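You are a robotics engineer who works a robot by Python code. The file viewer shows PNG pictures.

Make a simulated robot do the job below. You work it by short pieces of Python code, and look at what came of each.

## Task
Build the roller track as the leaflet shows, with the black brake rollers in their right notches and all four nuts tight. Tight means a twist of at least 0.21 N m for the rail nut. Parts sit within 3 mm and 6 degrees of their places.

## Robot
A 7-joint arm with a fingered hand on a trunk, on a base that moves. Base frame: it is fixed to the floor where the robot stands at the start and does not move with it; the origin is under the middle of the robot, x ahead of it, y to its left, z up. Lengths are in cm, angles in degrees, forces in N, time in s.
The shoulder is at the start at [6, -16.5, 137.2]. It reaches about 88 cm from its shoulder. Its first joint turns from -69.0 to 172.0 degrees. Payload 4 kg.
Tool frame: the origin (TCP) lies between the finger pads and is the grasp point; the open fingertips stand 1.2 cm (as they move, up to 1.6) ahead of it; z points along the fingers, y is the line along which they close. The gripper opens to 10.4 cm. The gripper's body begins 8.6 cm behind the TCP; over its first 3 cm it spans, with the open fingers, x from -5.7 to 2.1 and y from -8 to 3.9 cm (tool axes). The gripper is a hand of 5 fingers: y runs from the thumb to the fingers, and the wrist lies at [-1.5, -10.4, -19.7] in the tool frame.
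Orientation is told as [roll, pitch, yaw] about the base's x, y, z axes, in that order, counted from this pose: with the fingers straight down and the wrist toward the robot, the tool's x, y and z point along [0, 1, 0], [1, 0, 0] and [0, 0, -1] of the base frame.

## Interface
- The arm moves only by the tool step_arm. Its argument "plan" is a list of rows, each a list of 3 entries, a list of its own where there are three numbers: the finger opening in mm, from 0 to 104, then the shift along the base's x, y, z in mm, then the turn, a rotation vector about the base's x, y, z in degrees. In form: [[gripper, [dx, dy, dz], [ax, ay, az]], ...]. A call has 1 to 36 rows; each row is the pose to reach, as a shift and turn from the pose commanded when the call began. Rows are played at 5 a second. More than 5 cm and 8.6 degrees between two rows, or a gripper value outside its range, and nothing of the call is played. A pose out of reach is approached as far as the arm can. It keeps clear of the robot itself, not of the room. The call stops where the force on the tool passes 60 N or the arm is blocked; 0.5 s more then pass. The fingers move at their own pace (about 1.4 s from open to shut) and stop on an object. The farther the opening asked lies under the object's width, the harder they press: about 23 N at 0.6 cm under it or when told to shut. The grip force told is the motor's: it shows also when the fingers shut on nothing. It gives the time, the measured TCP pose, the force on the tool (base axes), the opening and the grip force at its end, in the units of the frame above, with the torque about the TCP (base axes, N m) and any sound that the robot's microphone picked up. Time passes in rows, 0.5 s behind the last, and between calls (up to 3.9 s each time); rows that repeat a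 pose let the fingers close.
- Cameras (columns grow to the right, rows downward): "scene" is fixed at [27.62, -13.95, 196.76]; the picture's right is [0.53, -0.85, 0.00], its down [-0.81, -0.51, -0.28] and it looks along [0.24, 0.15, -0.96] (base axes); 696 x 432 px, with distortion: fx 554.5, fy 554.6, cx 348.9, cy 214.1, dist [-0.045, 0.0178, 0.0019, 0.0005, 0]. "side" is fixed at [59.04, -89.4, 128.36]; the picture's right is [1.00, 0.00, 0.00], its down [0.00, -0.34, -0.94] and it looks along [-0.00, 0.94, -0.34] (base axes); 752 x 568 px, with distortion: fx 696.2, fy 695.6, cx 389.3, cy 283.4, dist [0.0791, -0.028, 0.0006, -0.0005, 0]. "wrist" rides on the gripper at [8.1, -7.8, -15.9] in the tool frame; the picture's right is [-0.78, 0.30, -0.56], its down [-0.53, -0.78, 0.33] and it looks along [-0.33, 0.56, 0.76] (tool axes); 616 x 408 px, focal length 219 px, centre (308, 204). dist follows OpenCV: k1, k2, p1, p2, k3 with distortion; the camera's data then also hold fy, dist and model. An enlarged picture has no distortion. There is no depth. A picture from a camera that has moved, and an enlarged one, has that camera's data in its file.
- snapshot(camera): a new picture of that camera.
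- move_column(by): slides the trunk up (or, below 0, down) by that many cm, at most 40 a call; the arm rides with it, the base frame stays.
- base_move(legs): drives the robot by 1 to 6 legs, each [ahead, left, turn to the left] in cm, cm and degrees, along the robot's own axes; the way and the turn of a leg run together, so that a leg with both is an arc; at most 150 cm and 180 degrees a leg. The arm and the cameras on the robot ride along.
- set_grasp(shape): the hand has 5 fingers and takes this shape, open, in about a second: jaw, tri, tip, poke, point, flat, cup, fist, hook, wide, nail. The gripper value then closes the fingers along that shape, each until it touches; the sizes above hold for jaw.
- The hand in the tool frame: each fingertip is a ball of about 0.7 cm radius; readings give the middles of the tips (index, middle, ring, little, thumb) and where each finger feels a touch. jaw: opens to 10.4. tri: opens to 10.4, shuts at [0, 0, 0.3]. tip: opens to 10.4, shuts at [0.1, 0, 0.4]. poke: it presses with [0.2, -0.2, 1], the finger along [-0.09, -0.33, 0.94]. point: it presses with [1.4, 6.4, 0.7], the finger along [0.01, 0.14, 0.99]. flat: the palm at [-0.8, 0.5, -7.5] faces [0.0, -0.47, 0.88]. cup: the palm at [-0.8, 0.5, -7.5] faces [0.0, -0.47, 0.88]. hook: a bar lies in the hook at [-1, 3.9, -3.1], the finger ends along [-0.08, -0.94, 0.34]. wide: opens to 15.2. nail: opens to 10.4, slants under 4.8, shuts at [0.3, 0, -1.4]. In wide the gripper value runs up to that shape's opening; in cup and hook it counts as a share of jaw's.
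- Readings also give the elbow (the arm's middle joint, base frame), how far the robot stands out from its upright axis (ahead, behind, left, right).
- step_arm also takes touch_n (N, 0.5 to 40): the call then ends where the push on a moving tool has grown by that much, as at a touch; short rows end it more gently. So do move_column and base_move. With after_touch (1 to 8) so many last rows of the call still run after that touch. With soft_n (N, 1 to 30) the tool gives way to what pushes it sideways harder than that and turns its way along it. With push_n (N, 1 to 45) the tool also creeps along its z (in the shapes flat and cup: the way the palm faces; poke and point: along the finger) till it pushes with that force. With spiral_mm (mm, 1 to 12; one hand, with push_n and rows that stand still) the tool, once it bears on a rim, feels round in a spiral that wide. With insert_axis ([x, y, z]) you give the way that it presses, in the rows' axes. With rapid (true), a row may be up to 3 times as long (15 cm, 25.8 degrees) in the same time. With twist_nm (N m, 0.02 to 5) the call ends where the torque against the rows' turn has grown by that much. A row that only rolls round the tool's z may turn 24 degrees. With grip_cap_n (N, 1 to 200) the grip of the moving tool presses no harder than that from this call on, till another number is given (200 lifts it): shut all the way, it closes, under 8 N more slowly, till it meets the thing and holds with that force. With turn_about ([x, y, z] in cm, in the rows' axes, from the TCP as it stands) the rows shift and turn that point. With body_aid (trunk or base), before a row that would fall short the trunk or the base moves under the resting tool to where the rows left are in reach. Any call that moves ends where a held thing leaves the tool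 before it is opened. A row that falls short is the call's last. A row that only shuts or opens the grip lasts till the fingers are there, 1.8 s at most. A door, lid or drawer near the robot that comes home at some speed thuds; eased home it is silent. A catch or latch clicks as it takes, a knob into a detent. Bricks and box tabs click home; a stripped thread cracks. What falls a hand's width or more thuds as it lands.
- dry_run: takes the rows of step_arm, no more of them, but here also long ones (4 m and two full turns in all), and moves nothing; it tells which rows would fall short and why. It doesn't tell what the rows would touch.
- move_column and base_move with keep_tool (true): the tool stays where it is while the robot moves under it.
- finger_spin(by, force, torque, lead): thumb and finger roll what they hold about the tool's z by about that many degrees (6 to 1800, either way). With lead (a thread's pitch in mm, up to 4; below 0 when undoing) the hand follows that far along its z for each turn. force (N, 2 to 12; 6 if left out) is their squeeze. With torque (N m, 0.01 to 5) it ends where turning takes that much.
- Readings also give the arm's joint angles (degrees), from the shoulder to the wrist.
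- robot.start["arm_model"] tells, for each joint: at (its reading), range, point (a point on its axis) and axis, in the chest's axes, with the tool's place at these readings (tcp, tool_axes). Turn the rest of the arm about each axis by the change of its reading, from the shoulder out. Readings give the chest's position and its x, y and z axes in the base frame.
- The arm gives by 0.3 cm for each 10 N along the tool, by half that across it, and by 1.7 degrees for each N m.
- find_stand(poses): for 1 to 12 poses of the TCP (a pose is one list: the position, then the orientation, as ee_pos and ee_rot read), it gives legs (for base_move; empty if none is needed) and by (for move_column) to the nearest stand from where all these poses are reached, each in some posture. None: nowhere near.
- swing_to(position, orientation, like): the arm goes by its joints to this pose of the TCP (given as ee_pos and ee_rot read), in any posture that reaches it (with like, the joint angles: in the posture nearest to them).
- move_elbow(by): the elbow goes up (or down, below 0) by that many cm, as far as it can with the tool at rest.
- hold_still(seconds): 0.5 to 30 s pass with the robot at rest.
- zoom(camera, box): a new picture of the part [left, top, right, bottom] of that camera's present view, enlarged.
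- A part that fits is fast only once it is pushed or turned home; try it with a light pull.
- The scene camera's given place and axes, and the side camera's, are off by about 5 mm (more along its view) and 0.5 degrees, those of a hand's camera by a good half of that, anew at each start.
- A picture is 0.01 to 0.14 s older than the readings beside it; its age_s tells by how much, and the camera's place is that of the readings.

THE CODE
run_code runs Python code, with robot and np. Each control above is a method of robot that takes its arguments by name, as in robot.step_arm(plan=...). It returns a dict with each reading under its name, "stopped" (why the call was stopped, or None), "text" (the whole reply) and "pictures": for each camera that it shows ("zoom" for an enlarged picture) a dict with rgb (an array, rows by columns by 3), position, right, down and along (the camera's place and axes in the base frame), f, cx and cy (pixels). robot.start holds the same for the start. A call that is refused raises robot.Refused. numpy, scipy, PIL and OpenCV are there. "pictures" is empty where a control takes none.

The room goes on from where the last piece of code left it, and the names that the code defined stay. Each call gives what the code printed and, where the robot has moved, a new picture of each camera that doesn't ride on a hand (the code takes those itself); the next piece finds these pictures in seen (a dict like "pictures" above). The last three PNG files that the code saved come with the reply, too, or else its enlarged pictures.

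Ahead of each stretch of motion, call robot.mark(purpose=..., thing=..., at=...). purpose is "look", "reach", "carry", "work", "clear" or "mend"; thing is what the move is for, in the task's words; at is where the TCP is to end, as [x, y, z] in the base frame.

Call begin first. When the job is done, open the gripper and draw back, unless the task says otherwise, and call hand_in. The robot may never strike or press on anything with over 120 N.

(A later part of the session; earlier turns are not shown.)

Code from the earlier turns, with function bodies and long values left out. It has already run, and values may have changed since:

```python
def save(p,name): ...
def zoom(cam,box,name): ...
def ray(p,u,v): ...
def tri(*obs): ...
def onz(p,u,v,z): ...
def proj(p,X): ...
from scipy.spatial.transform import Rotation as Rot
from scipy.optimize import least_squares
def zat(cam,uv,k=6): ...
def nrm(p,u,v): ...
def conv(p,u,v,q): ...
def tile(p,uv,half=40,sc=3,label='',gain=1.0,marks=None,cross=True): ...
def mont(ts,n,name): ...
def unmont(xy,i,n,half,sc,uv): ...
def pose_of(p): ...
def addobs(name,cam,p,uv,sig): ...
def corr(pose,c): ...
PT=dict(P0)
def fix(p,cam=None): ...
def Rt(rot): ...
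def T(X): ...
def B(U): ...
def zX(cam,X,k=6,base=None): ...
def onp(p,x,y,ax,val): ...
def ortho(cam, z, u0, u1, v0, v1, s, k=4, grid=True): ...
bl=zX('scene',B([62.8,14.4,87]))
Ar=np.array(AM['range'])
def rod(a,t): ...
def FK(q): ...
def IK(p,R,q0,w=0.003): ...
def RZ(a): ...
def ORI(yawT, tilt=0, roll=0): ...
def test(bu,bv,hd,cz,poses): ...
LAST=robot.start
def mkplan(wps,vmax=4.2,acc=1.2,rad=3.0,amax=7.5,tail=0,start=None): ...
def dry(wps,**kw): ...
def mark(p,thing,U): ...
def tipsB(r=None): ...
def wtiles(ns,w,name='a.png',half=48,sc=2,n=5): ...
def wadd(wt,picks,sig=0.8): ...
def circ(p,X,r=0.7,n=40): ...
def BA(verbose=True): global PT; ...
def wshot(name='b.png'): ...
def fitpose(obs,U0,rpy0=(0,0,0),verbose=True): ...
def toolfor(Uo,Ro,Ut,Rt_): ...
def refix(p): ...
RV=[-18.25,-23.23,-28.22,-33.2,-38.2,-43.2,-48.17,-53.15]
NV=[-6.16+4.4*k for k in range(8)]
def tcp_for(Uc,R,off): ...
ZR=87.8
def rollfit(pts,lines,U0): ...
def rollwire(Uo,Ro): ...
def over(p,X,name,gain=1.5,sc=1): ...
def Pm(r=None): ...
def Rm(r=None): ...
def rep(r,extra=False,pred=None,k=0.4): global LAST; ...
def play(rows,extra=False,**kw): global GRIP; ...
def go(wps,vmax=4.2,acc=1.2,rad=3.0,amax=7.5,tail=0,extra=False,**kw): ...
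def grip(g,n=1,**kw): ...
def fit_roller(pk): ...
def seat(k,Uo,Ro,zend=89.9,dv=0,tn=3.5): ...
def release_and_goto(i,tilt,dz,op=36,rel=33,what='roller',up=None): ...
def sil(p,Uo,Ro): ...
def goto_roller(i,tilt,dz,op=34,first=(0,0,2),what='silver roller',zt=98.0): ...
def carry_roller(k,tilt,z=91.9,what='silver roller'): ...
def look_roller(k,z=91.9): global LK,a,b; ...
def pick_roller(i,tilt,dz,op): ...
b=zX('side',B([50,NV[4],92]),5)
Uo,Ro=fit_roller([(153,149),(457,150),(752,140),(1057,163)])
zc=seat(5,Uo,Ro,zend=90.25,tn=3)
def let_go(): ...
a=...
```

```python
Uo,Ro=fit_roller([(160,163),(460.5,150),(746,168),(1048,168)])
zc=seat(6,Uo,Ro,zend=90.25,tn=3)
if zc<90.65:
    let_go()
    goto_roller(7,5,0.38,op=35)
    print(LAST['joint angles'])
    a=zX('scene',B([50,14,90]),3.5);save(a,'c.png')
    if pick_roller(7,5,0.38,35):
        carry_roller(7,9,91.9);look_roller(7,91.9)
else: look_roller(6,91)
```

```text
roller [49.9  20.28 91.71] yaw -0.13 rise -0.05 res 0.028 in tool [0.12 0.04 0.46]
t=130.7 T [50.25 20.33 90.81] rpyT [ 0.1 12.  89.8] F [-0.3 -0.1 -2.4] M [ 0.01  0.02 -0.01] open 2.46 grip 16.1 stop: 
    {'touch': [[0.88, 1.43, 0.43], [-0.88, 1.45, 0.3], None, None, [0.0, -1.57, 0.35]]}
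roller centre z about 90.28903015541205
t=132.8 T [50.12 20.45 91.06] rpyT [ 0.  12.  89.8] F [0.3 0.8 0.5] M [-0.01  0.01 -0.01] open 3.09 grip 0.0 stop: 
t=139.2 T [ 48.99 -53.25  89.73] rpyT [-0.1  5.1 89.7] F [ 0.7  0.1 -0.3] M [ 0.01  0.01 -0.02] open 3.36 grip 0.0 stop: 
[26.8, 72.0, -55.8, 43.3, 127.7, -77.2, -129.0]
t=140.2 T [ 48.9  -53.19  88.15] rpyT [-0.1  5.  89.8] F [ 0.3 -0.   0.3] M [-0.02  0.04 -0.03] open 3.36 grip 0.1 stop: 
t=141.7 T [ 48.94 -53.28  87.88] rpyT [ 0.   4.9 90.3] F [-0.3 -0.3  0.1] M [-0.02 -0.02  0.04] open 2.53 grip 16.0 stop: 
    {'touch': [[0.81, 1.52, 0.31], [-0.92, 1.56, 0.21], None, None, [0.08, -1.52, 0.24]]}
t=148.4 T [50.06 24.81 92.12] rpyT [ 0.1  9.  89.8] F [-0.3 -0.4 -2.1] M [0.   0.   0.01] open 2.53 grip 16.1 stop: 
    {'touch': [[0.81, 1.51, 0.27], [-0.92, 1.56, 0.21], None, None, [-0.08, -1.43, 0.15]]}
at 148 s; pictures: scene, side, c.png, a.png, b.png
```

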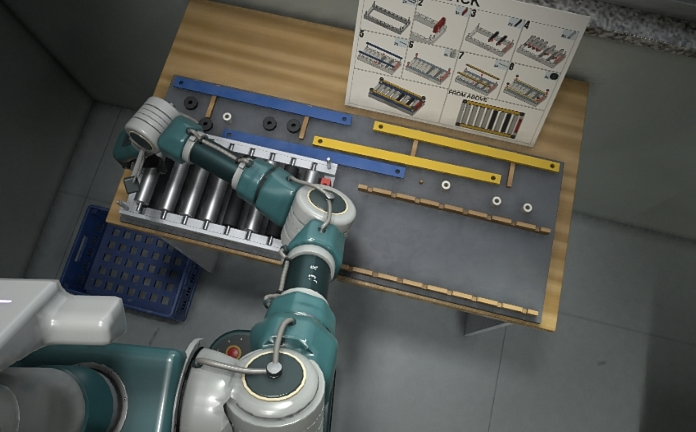

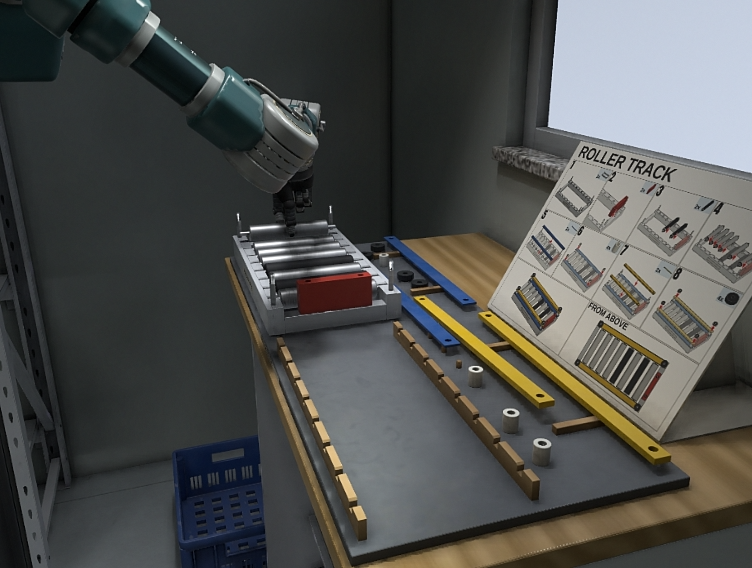

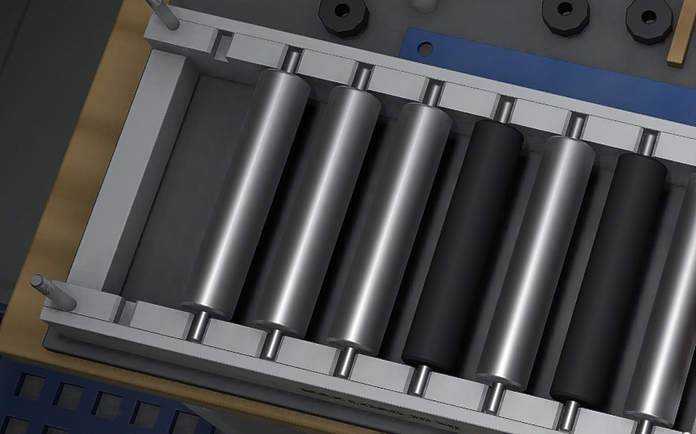

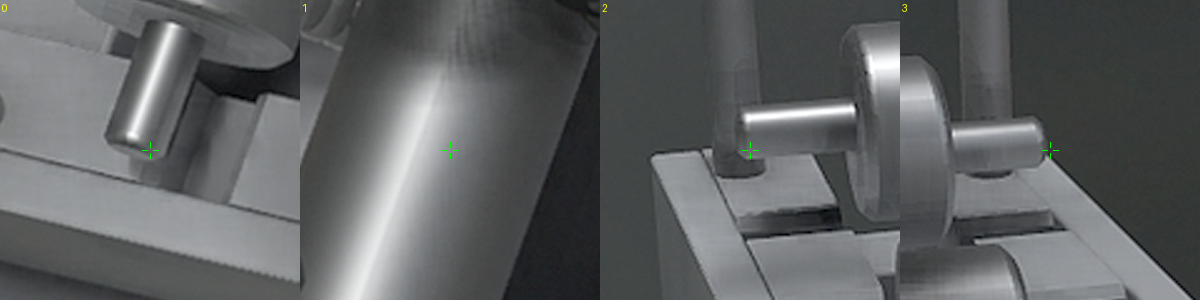

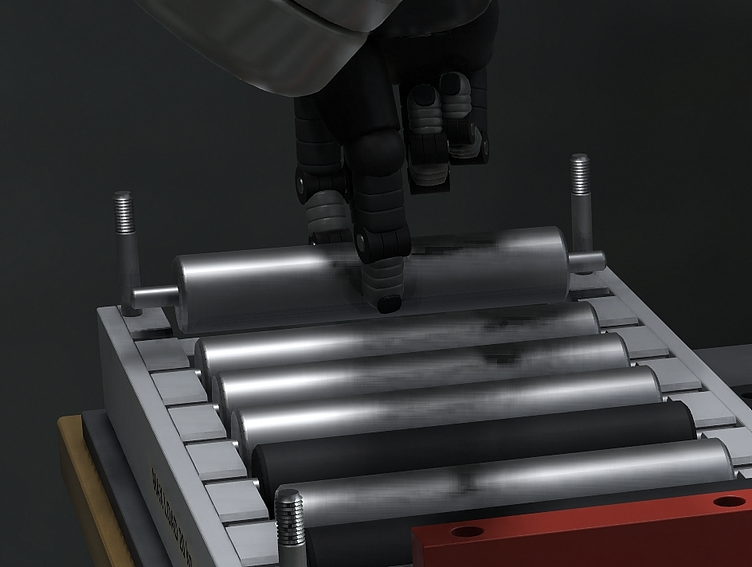

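```python
Uo,Ro=fit_roller([(135,147),(436,150),(744,133),(1043,141)])
zc=seat(7,Uo,Ro,zend=90.3,tn=3)
if zc<90.75: let_go()
a=zX('scene',B([45,NV[7],90]));save(a,'a.png')
b=zX('side',B([50,NV[7],92]),5);save(b,'b.png')
for n in PT:
    if not n.startswith('tip'): print(n,T(PT[n]))
bl=refix(bl)
for z in(86.7,86.8): print(onp(bl,350,221,2,z), np.linalg.norm(onp(bl,350,221,2,z)-T(PT['blueB_R'])))
```

```text
roller [49.91 24.82 92.09] yaw -0.10 rise -0.46 res 0.011 in tool [0.11 0.11 0.  ]
t=149.6 T [50.08 24.66 90.29] rpyT [-0.2  8.9 89.8] F [-0.4 -0.5 -0.6] M [ 0.01 -0.01  0.  ] open 2.53 grip 15.1 stop: 
    {'touch': [[0.78, 1.51, 0.36], [-0.96, 1.6, 0.21], None, None, [-0.15, -1.55, 0.16]]}
roller centre z about 90.28814147746722
t=151.3 T [50.05 24.82 90.84] rpyT [-0.2  8.8 89.8] F [-0.3  0.6  1.2] M [0.03 0.01 0.02] open 3.37 grip 0.0 stop: 
    {'touch': [[0.41, 2.43, 1.06], None, None, None, [0.32, -3.25, 0.55]]}
studFL_far [58.92 27.79 95.58]
studFR [58.95 -9.23 95.59]
studNR [40.95 -9.25 95.58]
pinF [53.96 -9.63 91.94]
pinN [45.97 -9.66 91.93]
redF [ 53.84 -13.47  90.94]
redN [ 45.9  -14.44  90.93]
nut1 [67.57 24.27 87.55]
sp1 [65.9  15.19 88.34]
nut3 [66.92  6.14 87.55]
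nut4 [67.63  0.96 87.55]
blueA_L [71.65 27.78 87.54]
blueA_R [71.68 -9.23 87.54]
blueB_R [ 62.72 -22.92  87.69]
yelA_L [65.67 -5.43 87.  ]
yelB_L [ 71.69 -17.23  87.95]
studNL [40.93 27.72 95.59]
yelA_R [ 65.71 -42.4   88.78]
yelB_R [ 71.74 -54.22  87.93]
sp2 [ 62.   -33.22  88.35]
sp3 [ 61.17 -44.01  88.35]
sp4 [ 61.29 -50.41  88.35]
nut2 [63.5  19.48 87.55]
[62.6  14.02 86.7 ] 36.94919036238395
[62.56 13.98 86.8 ] 36.91376670362523
at 151 s; pictures: scene, side, a.png, b.png
```

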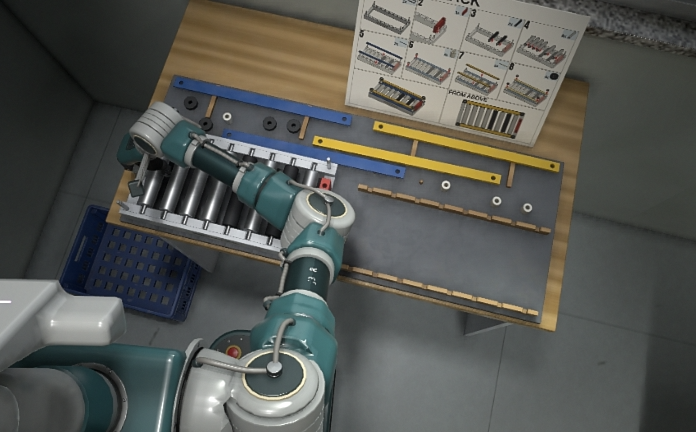

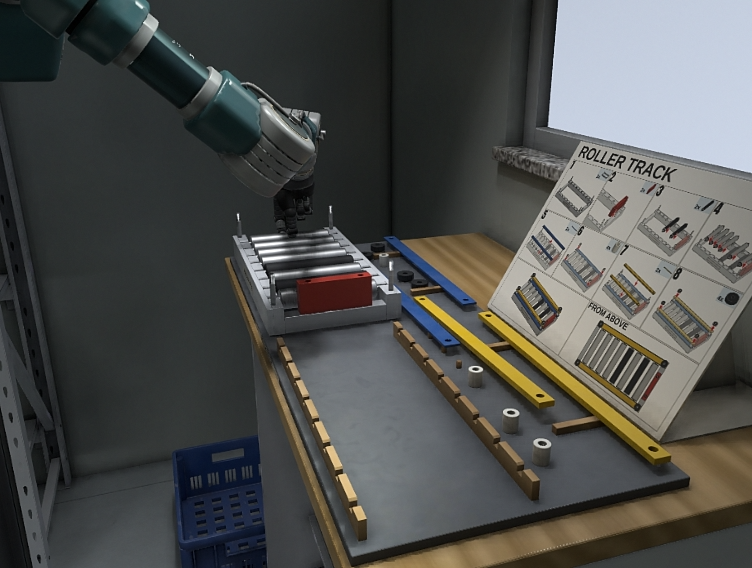

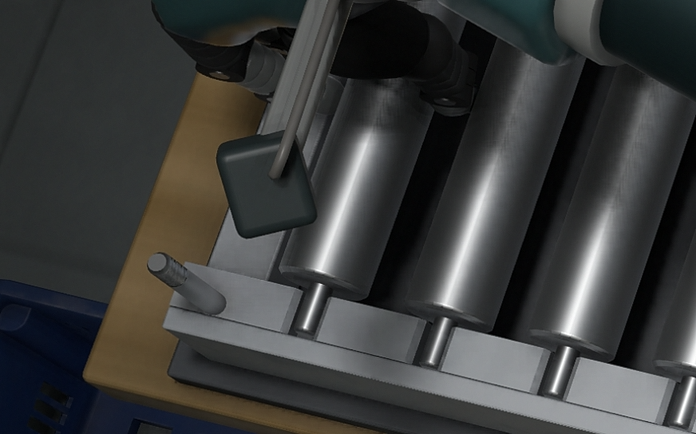

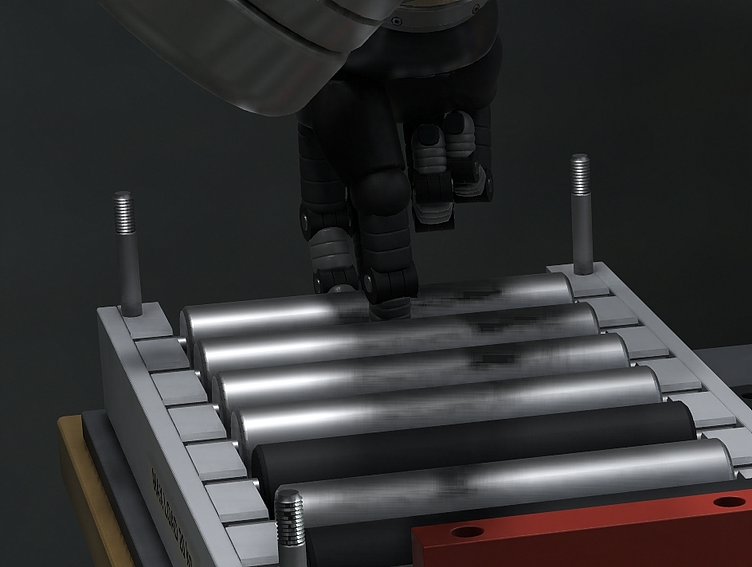

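```python
def chest(r=None):
    r=r or LAST;return np.array(r['chest position']),np.array(r['chest axes']).T
def swivel(U,R,c=None,Rc=None,zs=range(100,132,4)):
    if c is None: c,Rc=chest()
    p=Rc.T@(B(U)-c);Rr=Rc.T@R;q=np.array(LAST['joint angles'])
    for z in zs:
        def f(q):
            a,b,pts=FK(q);return np.concatenate([a-p,30*Rot.from_matrix(b@Rr.T).as_rotvec(),[0.05*((c+Rc@pts[3])[2]-z)]])
        q0,_=IK(p,Rr,q)
        S=least_squares(f,np.clip(q0,Ar[:,0]+.1,Ar[:,1]-.1),bounds=(Ar[:,0],Ar[:,1]))
        print(z,'err %.2f'%np.linalg.norm(S.fun[:6]),S.x.round(0),T(c+Rc@FK(S.x)[2][3]).round(0))
print(LAST['joint angles'],T(LAST['elbow']),T(LAST['chest position']))
print('near');swivel([41,9.24,92],ORI(0))
print('blueA');swivel([71.66,9.27,87.6],ORI(0))
u0=T(Pm())
dry([(u0+[0,0,2],None,None,1.2),([u0[0],u0[1]-1,98],None,None),([62,16,98.5],ORI(40),36),([71.66,9.27,96],ORI(0),36),([71.66,9.27,89.5],None,36,2.5)])
```

```text
[46.8, 4.2, -73.3, 75.1, 53.8, -61.9, -18.8] [ 40.83 -12.92 113.98] [  7.63  -0.61 136.89]
near
100 err 0.00 [ -5.   6. -49. 118. -31. -88.  53.] [ 14. -19. 103.]
104 err 0.00 [-16.  -5. -39. 118. -38. -79.  40.] [  7. -13. 104.]
108 err 0.00 [-27. -21. -29. 118. -44. -66.  24.] [  1.  -5. 108.]
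112 err 0.00 [-28. -23. -27. 118. -45. -64.  22.] [  1.  -4. 109.]
116 err 0.01 [-28. -23. -27. 118. -45. -64.  22.] [  1.  -4. 109.]
120 err 0.02 [-28. -23. -27. 118. -45. -64.  22.] [  1.  -4. 109.]
124 err 0.02 [-28. -23. -27. 118. -45. -64.  22.] [  1.  -4. 109.]
128 err 0.03 [-28. -23. -27. 118. -45. -64.  22.] [  1.  -4. 109.]
blueA
100 err 0.02 [ 29. -10. -17.  60. -19. -59.  33.] [ 33.  -7. 109.]
104 err 0.01 [ 29. -10. -17.  60. -19. -59.  33.] [ 33.  -7. 109.]
108 err 0.00 [ 30. -10. -17.  60. -19. -59.  33.] [ 33.  -7. 109.]
112 err 0.00 [ 41.   7. -53.  60.   5. -62.  57.] [ 39. -15. 112.]
116 err 0.00 [ 51.  12. -75.  60.  18. -59.  70.] [ 43. -17. 116.]
120 err 0.00 [ 60.  13. -93.  60.  28. -55.  81.] [ 45. -17. 120.]
124 err 0.00 [  69.   11. -110.   60.   38.  -50.   91.] [ 47. -16. 124.]
128 err 0.00 [  77.    6. -128.   60.   47.  -44.  101.] [ 49. -13. 128.]
21 every row is in reach
fingertips at the last pose, as now bent (base frame): [[66.7, 33.5, 89.0], [67.3, 32.0, 89.0], [65.2, 29.6, 96.0], [65.4, 28.4, 96.5], [62.5, 31.2, 89.2]]
at 151 s; pictures: scene, side
```

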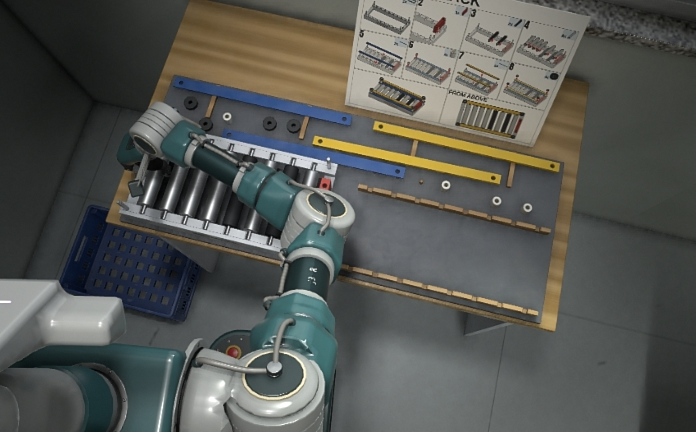

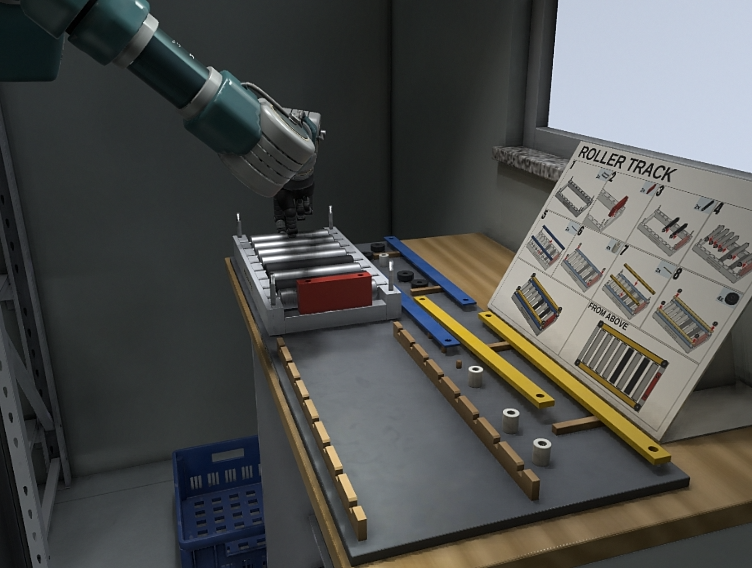

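```python
cA=T((PT['blueA_L']+PT['blueA_R'])/2);print(cA)
Ug=np.array([cA[0],cA[1],87.65])
mark('reach','blue strip',Ug)
go([(u0+[0,0,2],None,None,1.2),([u0[0],u0[1]-1,98],None,None),([62,16,98.5],ORI(40),36),([Ug[0],Ug[1],96],ORI(0),36),(Ug+[0,0,1.6],None,36,2.5)],tail=1)
print(LAST['joint angles'],T(LAST['elbow']))
w=wshot('c.png')
b=zX('side',B(Ug+[0,0,2]));save(b,'b.png')
wt=wtiles(['blueA_L','blueA_R','studFL_far','nut1','sp1','nut2','nut3','nut4','studFR','yelA_L'],w)
```

```text
[71.66  9.28 87.54]
t=156.0 T [71.82  9.03 89.25] rpyT [-0.2  0.3 -0.1] F [ 0.2 -1.1 -0.1] M [ 0.01 -0.01  0.01] open 3.61 grip 0.1 stop: 
[42.2, 8.2, -54.4, 63.3, 6.8, -64.6, 57.5] [ 39.62 -15.7  112.75]
at 156 s; pictures: scene, side, c.png, b.png, a.png
```

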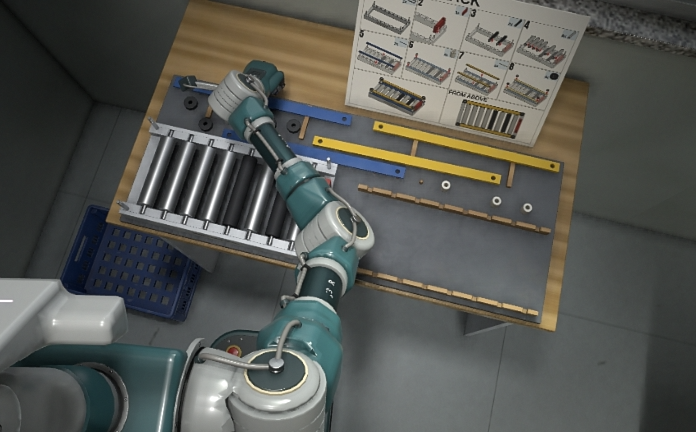

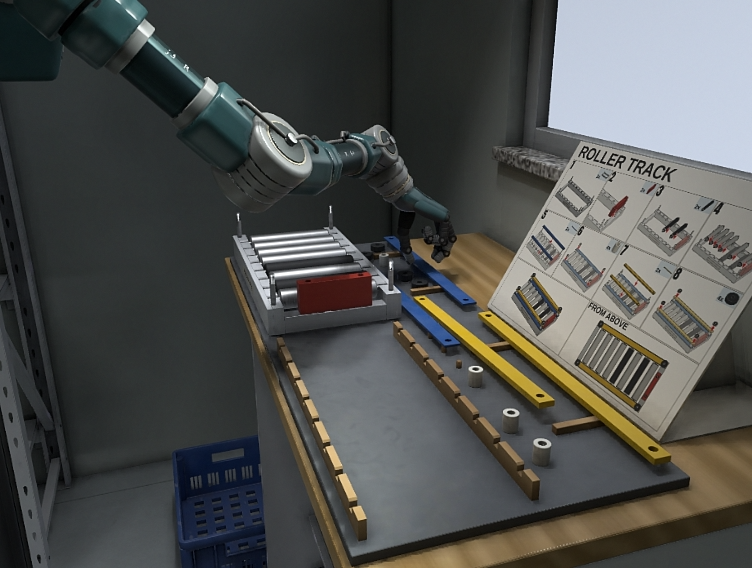

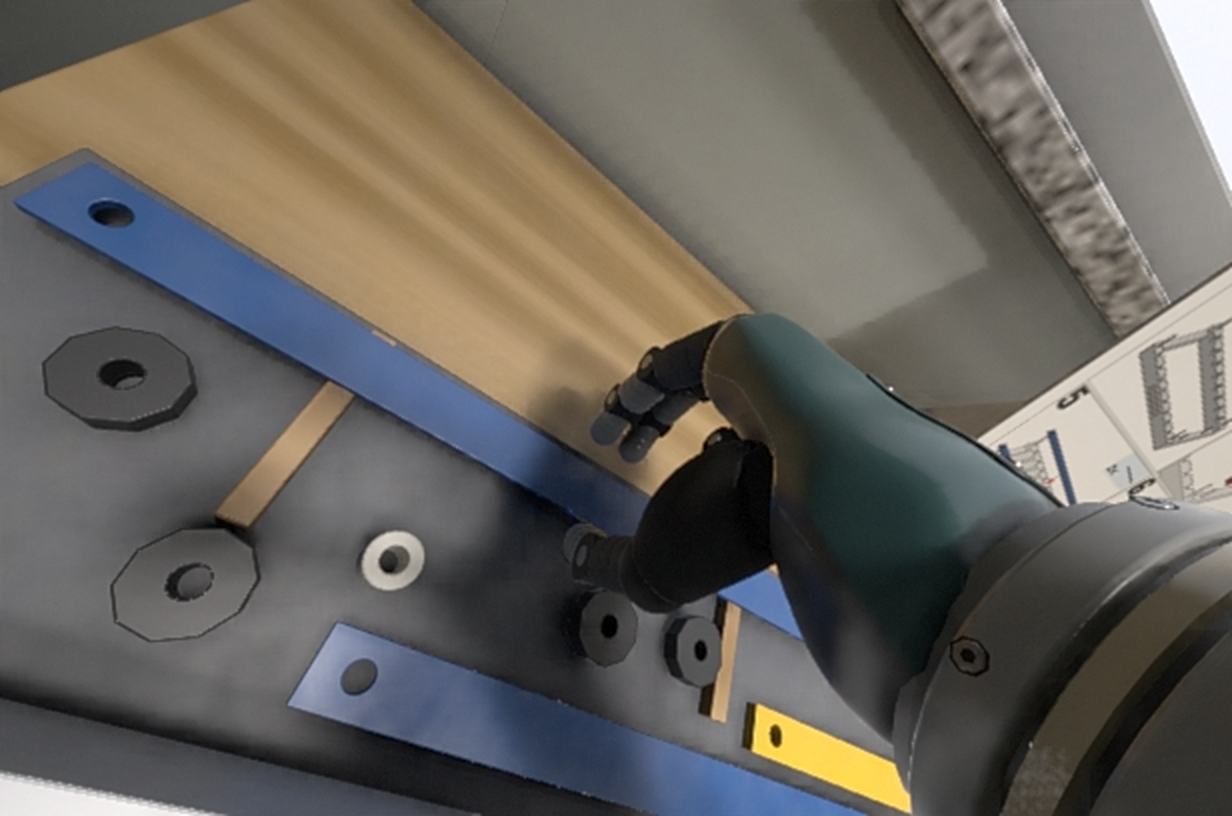

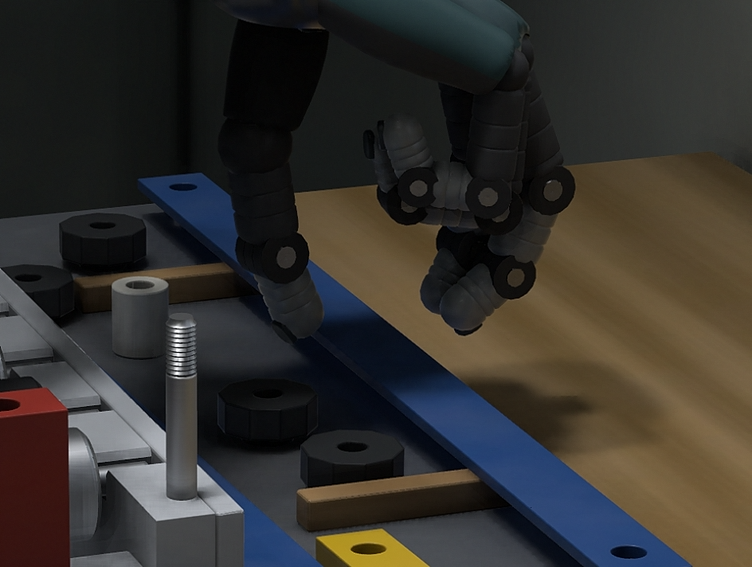

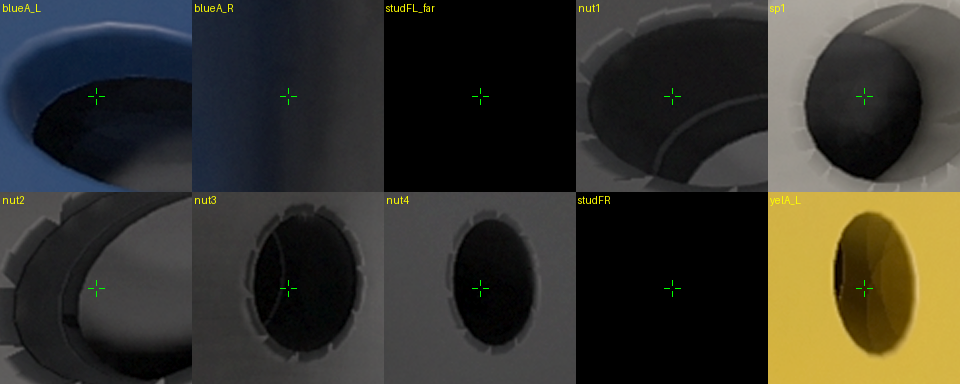

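```python
wt=wtiles(['blueA_L','nut1','sp1','nut2','nut3','nut4','yelA_L'],w,half=100,sc=1.25,n=4)
```

```text
at 156 s; pictures: a.png
```

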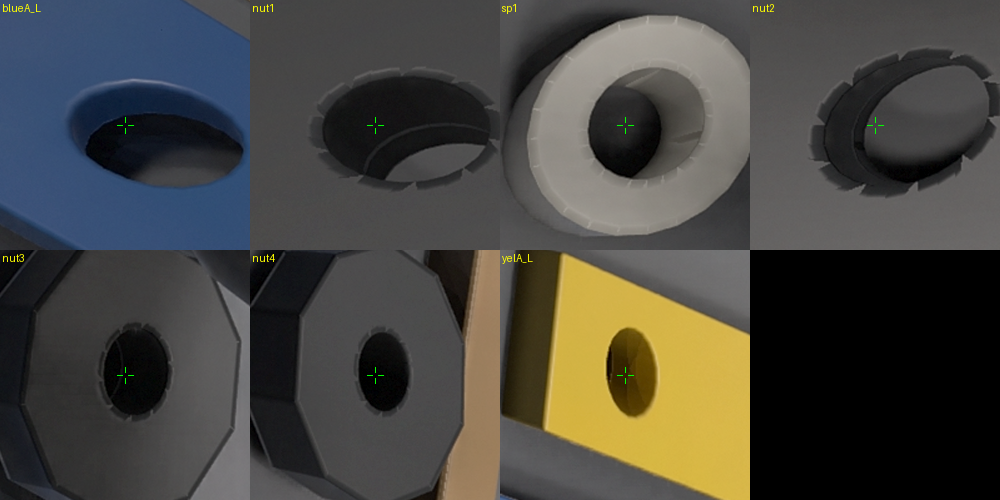

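```python
wadd(wt,[(156,133),(406,129),(646,122),(907,121),(136,373),(384,372),(633,372)],1.5)
PTold=dict(PT)
S=BA()
cA=T((PT['blueA_L']+PT['blueA_R'])/2);print(cA)
Ug=np.array([cA[0],cA[1],cA[2]+0.1])
go([(Ug,ORI(0),36,0.6)],touch_n=4)
if not LAST['stopped']:
    grip(12,2,grip_cap_n=16);print(LAST['fingertips'])
b=zX('side',B(Ug+[0,0,2]));save(b,'b.png')
```

```text
rms 0.39704795535507303 cost 28.115042061442654
scene [-0.06  0.29  0.27 -0.65  0.11 -0.49] [0.15 0.16 0.1  0.09 0.08 0.08]
side [-0.12  0.11 -0.28  0.11 -0.11  0.12] [0.17 0.06 0.13 0.03 0.09 0.06]
wrist [ 0.15  0.18  0.63 -0.35 -0.13  0.2 ] [0.05 0.05 0.05 0.08 0.07 0.08]
views [[-0.03  0.03 -0.05 -0.   -0.04 -0.02]
 [ 0.05  0.02  0.01 -0.03  0.07  0.01]
 [ 0.02 -0.05  0.11  0.    0.01  0.03]
 [-0.03  0.01 -0.04  0.   -0.04  0.  ]]
sd first point [0.05 0.05 0.04]
{'tipA0': [0.09, -0.05, 0.03], 'tipA1': [0.05, -0.02, 0.04], 'tipA4': [-0.01, -0.03, -0.0], 'tipA2': [0.06, 0.0, -0.02], 'tipA3': [0.12, 0.02, 0.04], 'tip04': [-0.05, -0.03, -0.03], 'tip02': [-0.09, -0.03, -0.01], 'tip03': [-0.01, 0.01, 0.04], 'tipB0': [-0.1, -0.02, -0.04], 'tipB4': [-0.04, -0.05, -0.13]}
studNL [40.97 27.72 95.59]
studFL_far [58.97 27.75 95.58]
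studNR [40.92 -9.26 95.58]
studFR [58.93 -9.27 95.59]
pinN [45.94 -9.68 91.93]
pinF [53.94 -9.66 91.94]
redN [ 45.87 -14.46  90.93]
redF [ 53.81 -13.5   90.94]
[71.68  9.21 87.54]
t=157.1 T [71.59  9.24 87.57] rpyT [-0.3  0.3 -0.1] F [-0.3  0.4 -0.4] M [0.02 0.02 0.03] open 3.61 grip 0.1 stop: 
t=158.4 T [71.59  9.25 87.57] rpyT [-0.3  0.3 -0.2] F [-0.1 -0.1  0. ] M [-0.03  0.04  0.01] open 2.22 grip 16.4 stop: 
    {'touch': [[0.91, 1.3, 0.2], [-0.86, 1.27, 0.33], None, None, [0.04, -1.06, 0.23]]}
[[0.88, 1.71, 0.37], [-0.8, 1.77, 0.29], [-2.48, -0.67, -6.25], [-3.52, -0.88, -6.66], [0.09, -1.61, 0.22]]
at 158 s; pictures: scene, side, b.png
```

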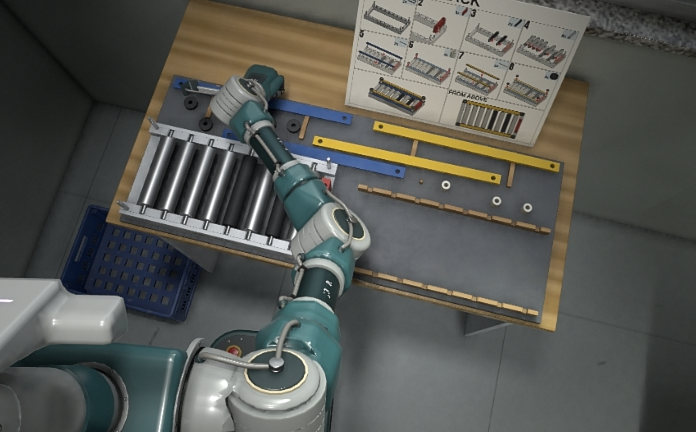

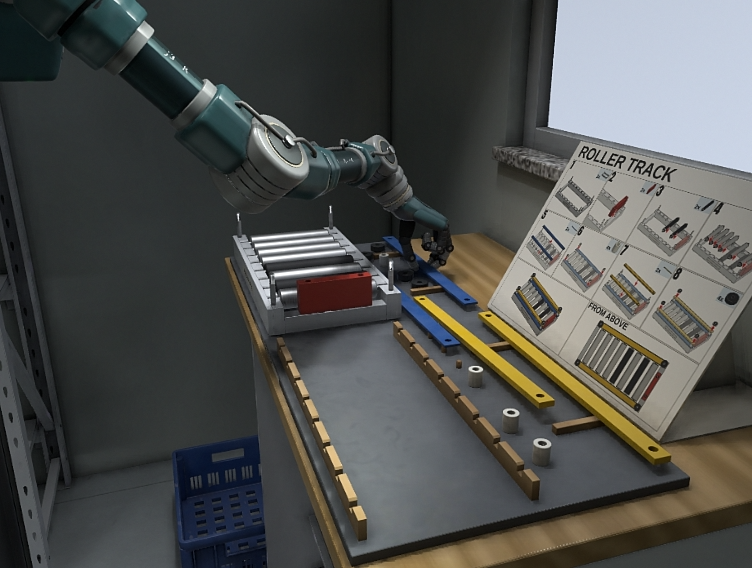

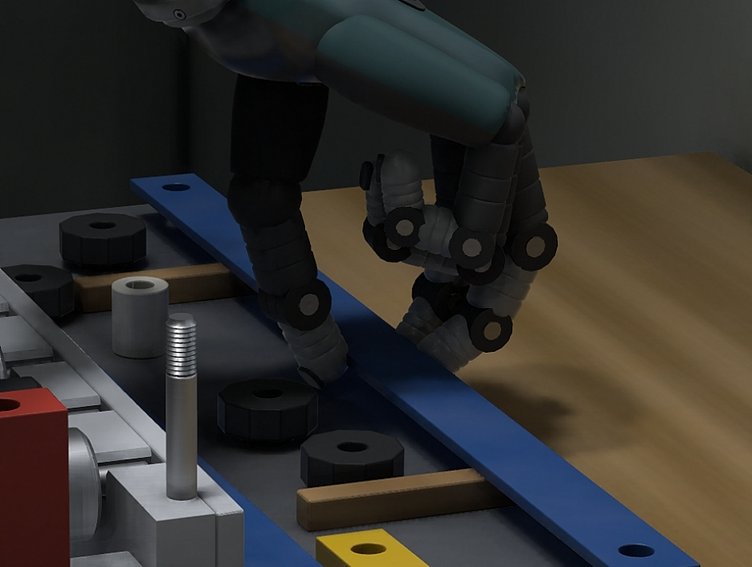

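```python
SN=T((PT['studNL']+PT['studNR'])/2);SF=T((PT['studFL_far']+PT['studFR'])/2)
dN=T(PT['studNL']-PT['studNR']);YN=np.degrees(np.arctan2(-dN[0],dN[1]));print(SN,SF,YN)
u0=T(Pm())
mark('carry','blue strip',[SN[0],SN[1],92])
go([(u0+[0,0,1.5],None,None,0.8),([u0[0],u0[1],100],None,None,3),([SN[0]-0.1,SN[1],100],ORI(-0.7),None,3.2),([SN[0]-0.1,SN[1],97.6],None,None,1.5)],rad=3,acc=0.8,tail=2)
print(LAST['joint angles'],T(LAST['elbow']))
def look_ends(Ls,Rs,z,k=6):
    global EN
    w=wshot('c.png');EN=[]
    for cam in('scene','side','wrist'):
        for U in(Ls,Rs):
            X=B([U[0],U[1],z]);p=zX(cam,X,k if cam!='wrist' else 3,base=w if cam=='wrist' else None);EN.append((p,proj(p,X)))
    mont([tile(p,uv,70,2.5,p['cam'],1.4,cross=False) for p,uv in EN],2,'a.png')
look_ends(T(PT['studNL']),T(PT['studNR']),96.5)
```

```text
[40.95  9.23 95.58] [58.95  9.24 95.59] -0.0733401745148383
t=162.9 T [40.72  9.25 97.64] rpyT [ 0.1  0.  -0.7] F [ 0.   0.2 -0.7] M [0.01 0.03 0.  ] open 2.18 grip 16.0 stop: 
    {'touch': [[0.76, 1.25, 0.37], [-0.97, 1.35, 0.25], None, None, [-0.04, -1.08, 0.16]]}
[21.7, 17.2, -71.2, 125.0, -11.2, -109.1, 76.4] [ 29.51 -22.27 106.59]
at 163 s; pictures: scene, side, c.png, a.png
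```

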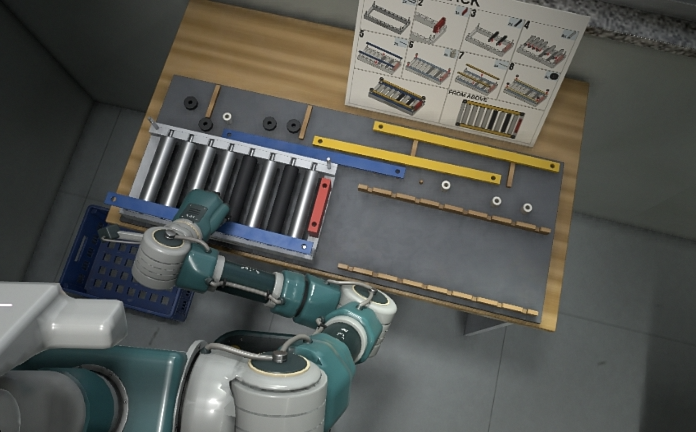

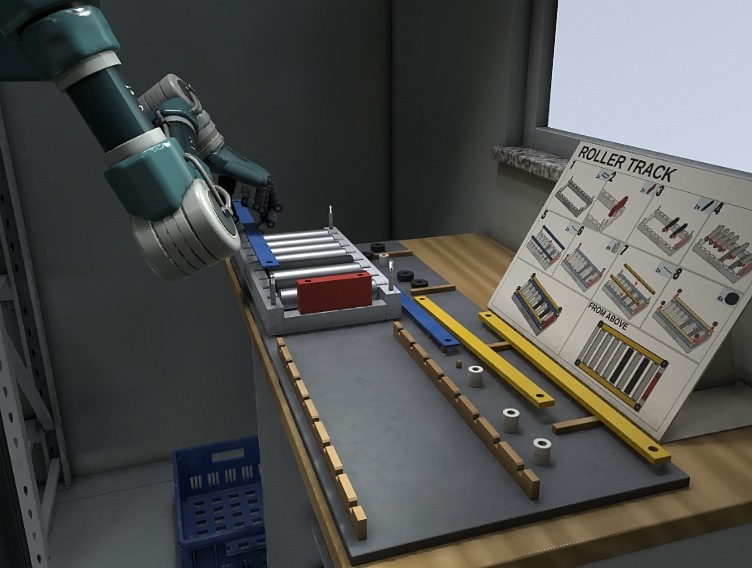

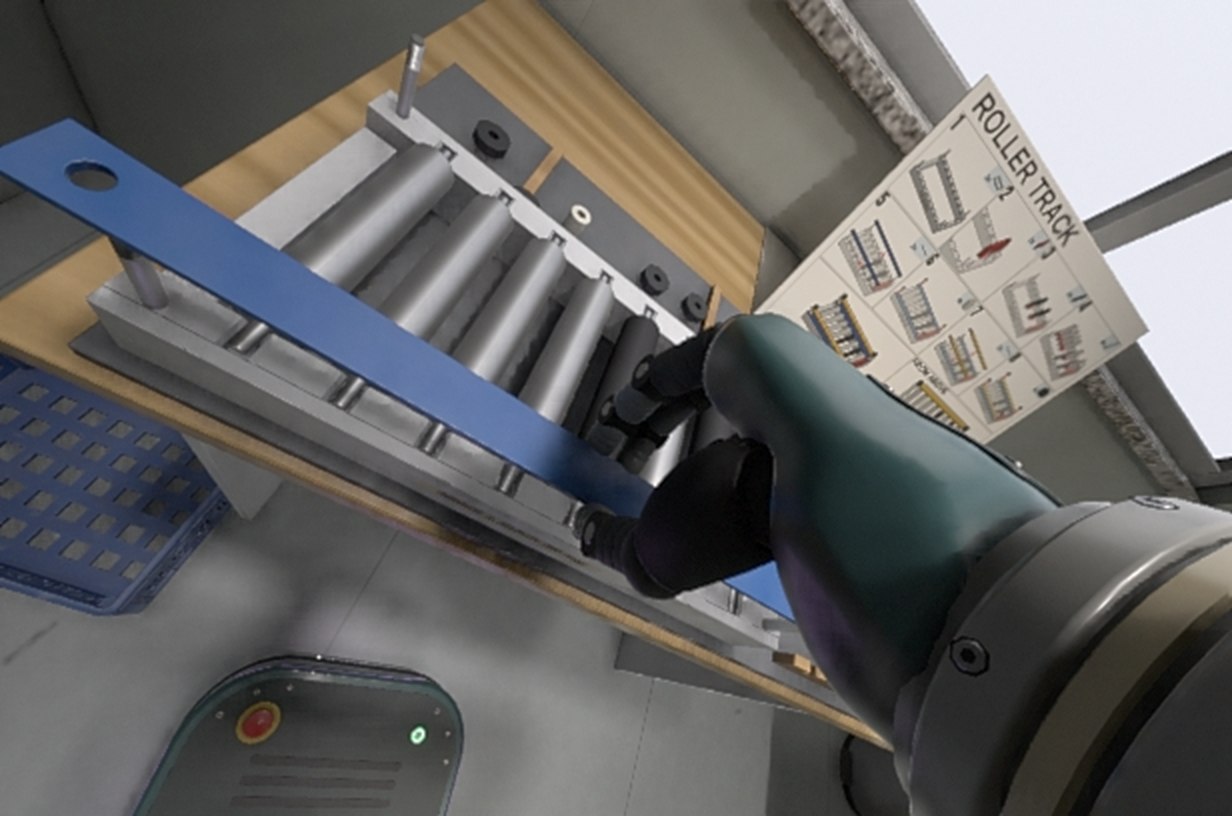

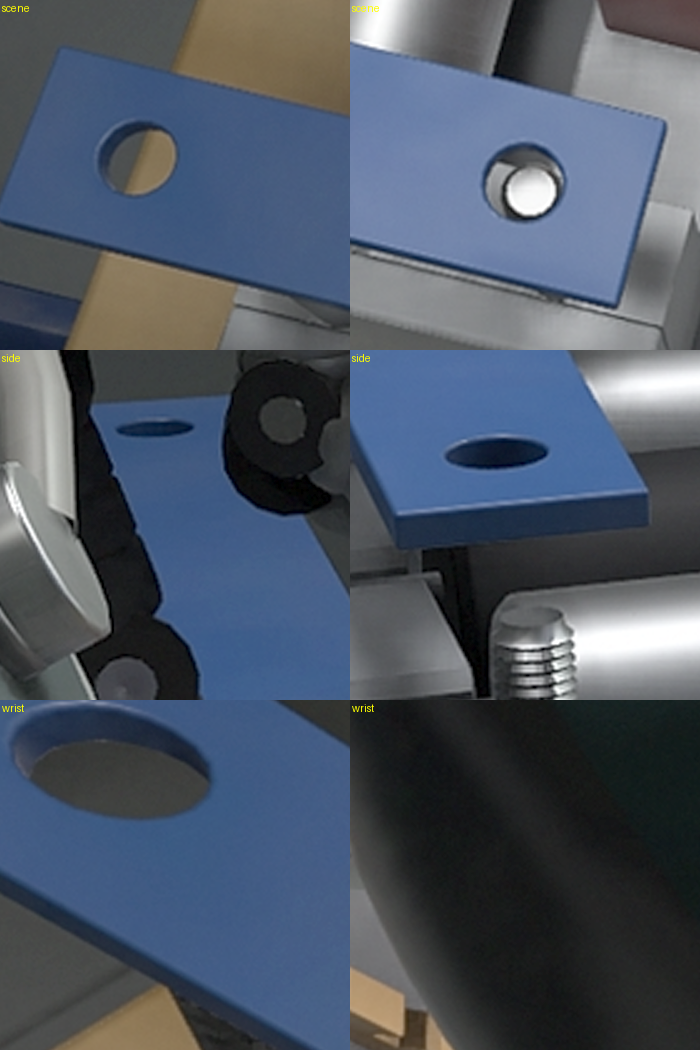

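```python
def ep(i,xy): return (EN[i][0],*unmont(xy,i,2,70,2.5,EN[i][1]))
def tT(*o):
    X,e=tri(*o);print(T(X),e);return T(X)
hl=tT(ep(0,(136,157)),ep(2,(155,428)));hr=tT(ep(1,(524,182)),ep(3,(497,453)));print(np.linalg.norm(hl-hr))
tT(ep(1,(530,192)),ep(3,(533,617)));print(T(PT['studNR']),T(PT['studNL']))
def stripose(hl,hr):
    d=(hl-hr)/np.linalg.norm(hl-hr);x=np.cross(d,[0,0,1]);x/=np.linalg.norm(x)
    print('yaw %.2f left rise %.2f'%(np.degrees(np.arctan2(-d[0],d[1])),np.degrees(np.arcsin(d[2]))))
    return (hl+hr)/2,np.stack([x,d,np.cross(x,d)],1)
Uo,Ro=stripose(hl,hr);print(Uo)
```

```text
[40.82 27.64 97.79] [0.01, 0.01]
[40.69 -9.37 97.29] [0.0, 0.0]
37.02053871484414
[40.93 -9.26 95.56] [0.01, 0.01]
[40.92 -9.26 95.58] [40.97 27.72 95.59]
yaw -0.21 left rise 0.78
[40.75  9.14 97.54]
at 163 s; pictures: none, as the robot has not moved
```

```python
Ua,Ra=toolfor(Uo,Ro,[SN[0],SN[1],96.6],RZ(YN))
go([(Ua,Ra,None,0.4),(Ua-[0,0,1.7],None,None,0.4)],rad=0.1,touch_n=2.5)
look_ends(T(PT['studNL']),T(PT['studNR']),95.2)
```

```text
t=164.8 T [40.93  9.31 94.96] rpyT [-0.9 -0.2 -0.7] F [-0.3  0.  -1.3] M [ 0.01 -0.01  0.01] open 2.18 grip 16.5 stop: 
    {'touch': [[0.88, 1.34, 0.21], [-0.88, 1.23, 0.29], None, None, [0.04, -1.06, 0.18]]}
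at 165 s; pictures: scene, side, c.png, a.png
```

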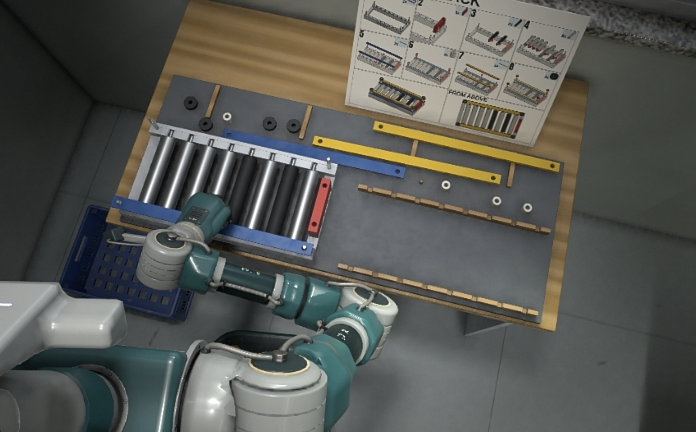

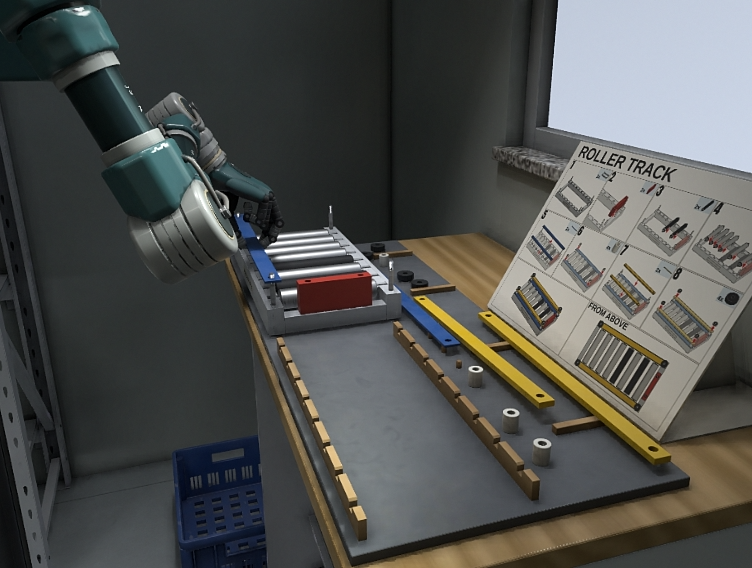

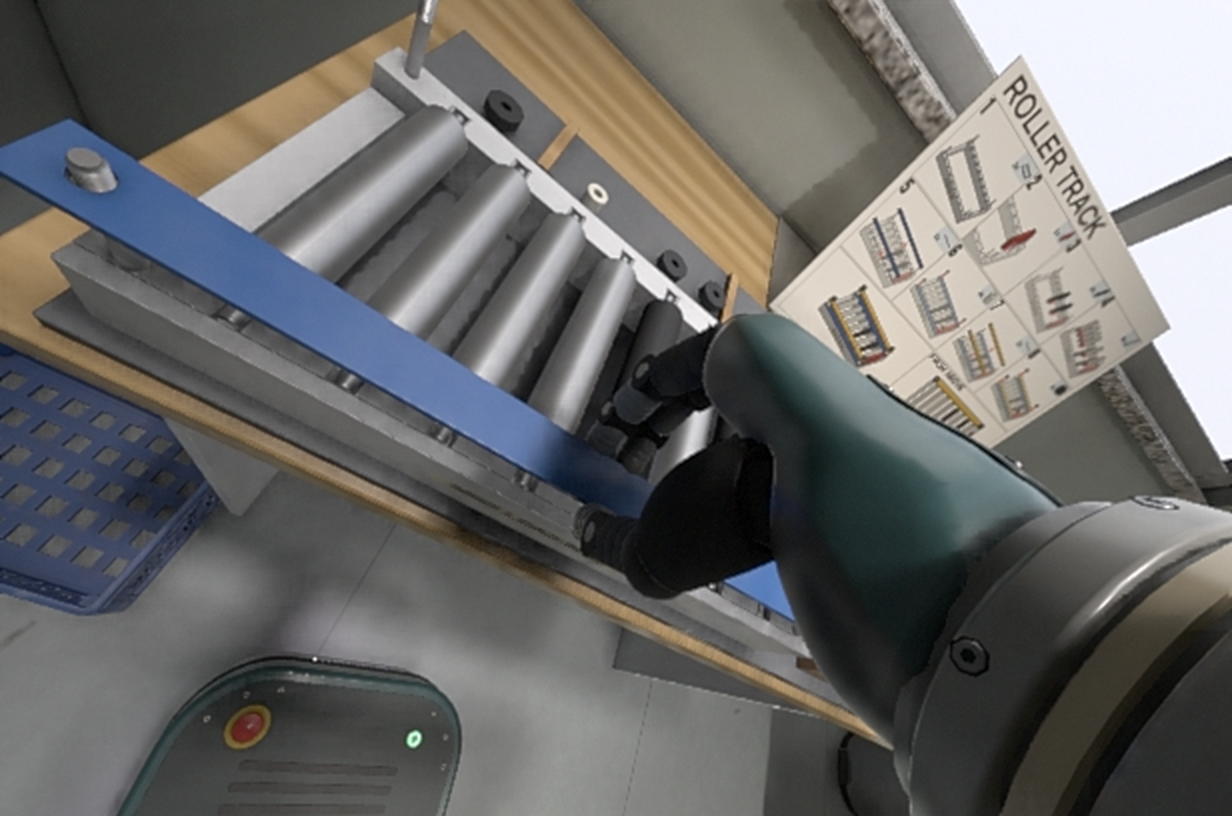

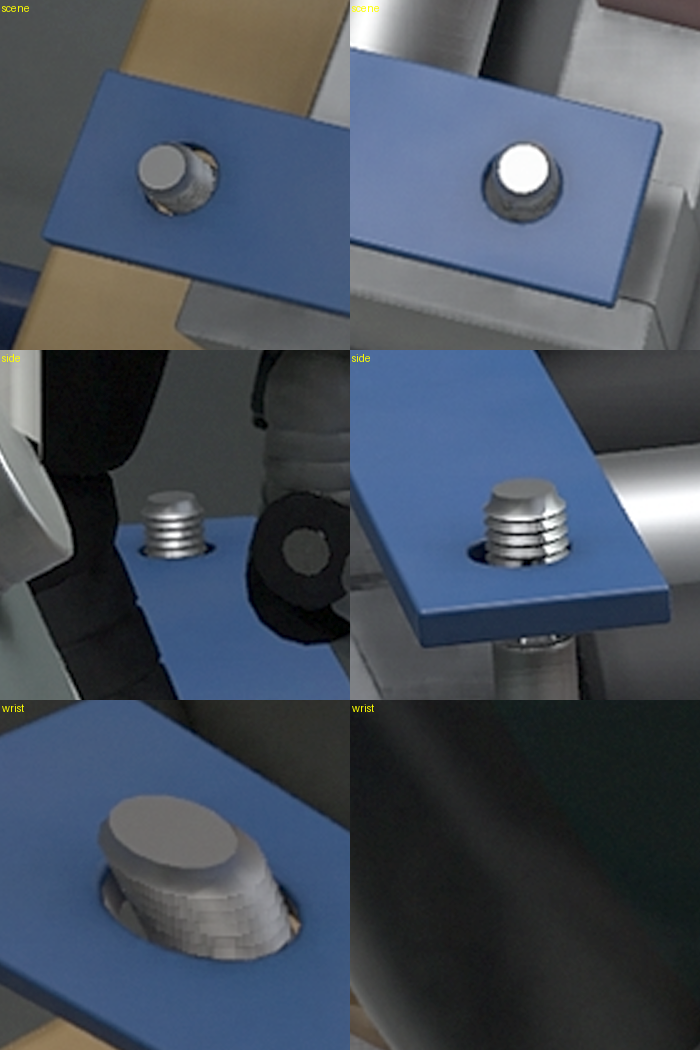

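```python
u0=T(Pm())
go([([u0[0],u0[1],91.3],None,None,0.6)],touch_n=3)
u0=T(Pm());mark('clear','blue strip',u0+[0,0,6])
play([[31.,[0,0,0],[0,0,0]],[31.,[0,0,1],[0,0,0]],[31.,[0,0,2],[0,0,0]]])
yL,yR=T(PT['yelA_L']),T(PT['yelA_R'])
def along(L_,R_,v): return L_+(R_-L_)*(v-L_[1])/(R_[1]-L_[1])
Ry=ORI(0,-6,-2.76);Uy=tcp_for(along(yL,yR,-27.7)-[0,0,0.4],Ry,[0,0,0.3]);print(Uy)
mark('reach','yellow rail that crowds the second blue strip',Uy)
u0=T(Pm())
go([([u0[0],u0[1],99],None,31),([Uy[0],Uy[1],99],Ry,31),(Uy+[0,0,1.8],None,31,2.5)],rad=4,tail=1)
print(LAST['joint angles'],T(LAST['elbow']))
w=wshot('c.png')
b=zX('side',B(Uy+[0,0,2]),4);save(b,'b.png')
a=zX('scene',B([41,9,91]),2.5);save(a,'a.png')
```

```text
t=166.7 T [41.14  9.25 92.38] rpyT [-0.9 -0.3 -0.8] F [ 0.1 -1.4  1.3] M [ 0.02 -0.06 -0.04] open 2.22 grip 16.4 stop: stopped in row 7: the force on the tool changed by as much as was asked; the commanded pos
    {'touch': [[0.82, 1.26, 0.5], [-0.89, 1.17, 0.37], None, None, [-0.01, -1.24, 0.18]]}
t=168.6 T [41.1   9.15 92.54] rpyT [-0.8 -0.2 -0.8] F [-0.6 -0.2  0.3] M [ 0.01 -0.01 -0.02] open 3.01 grip 0.0 stop: 
    {'touch': [[1.26, 2.33, 1.13], None, None, None, None]}
[ 65.61 -27.69  87.97]
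t=173.0 T [ 65.43 -27.61  89.75] rpyT [-2.7 -5.5  0.3] F [-0.8 -0.7  0.7] M [-0.02 -0.03  0.  ] open 3.03 grip 0.0 stop: 
[19.3, 60.0, -45.9, 93.2, 20.1, -41.1, 56.0] [ 27.12 -43.16 120.32]
at 173 s; pictures: scene, side, c.png, b.png, a.png
```

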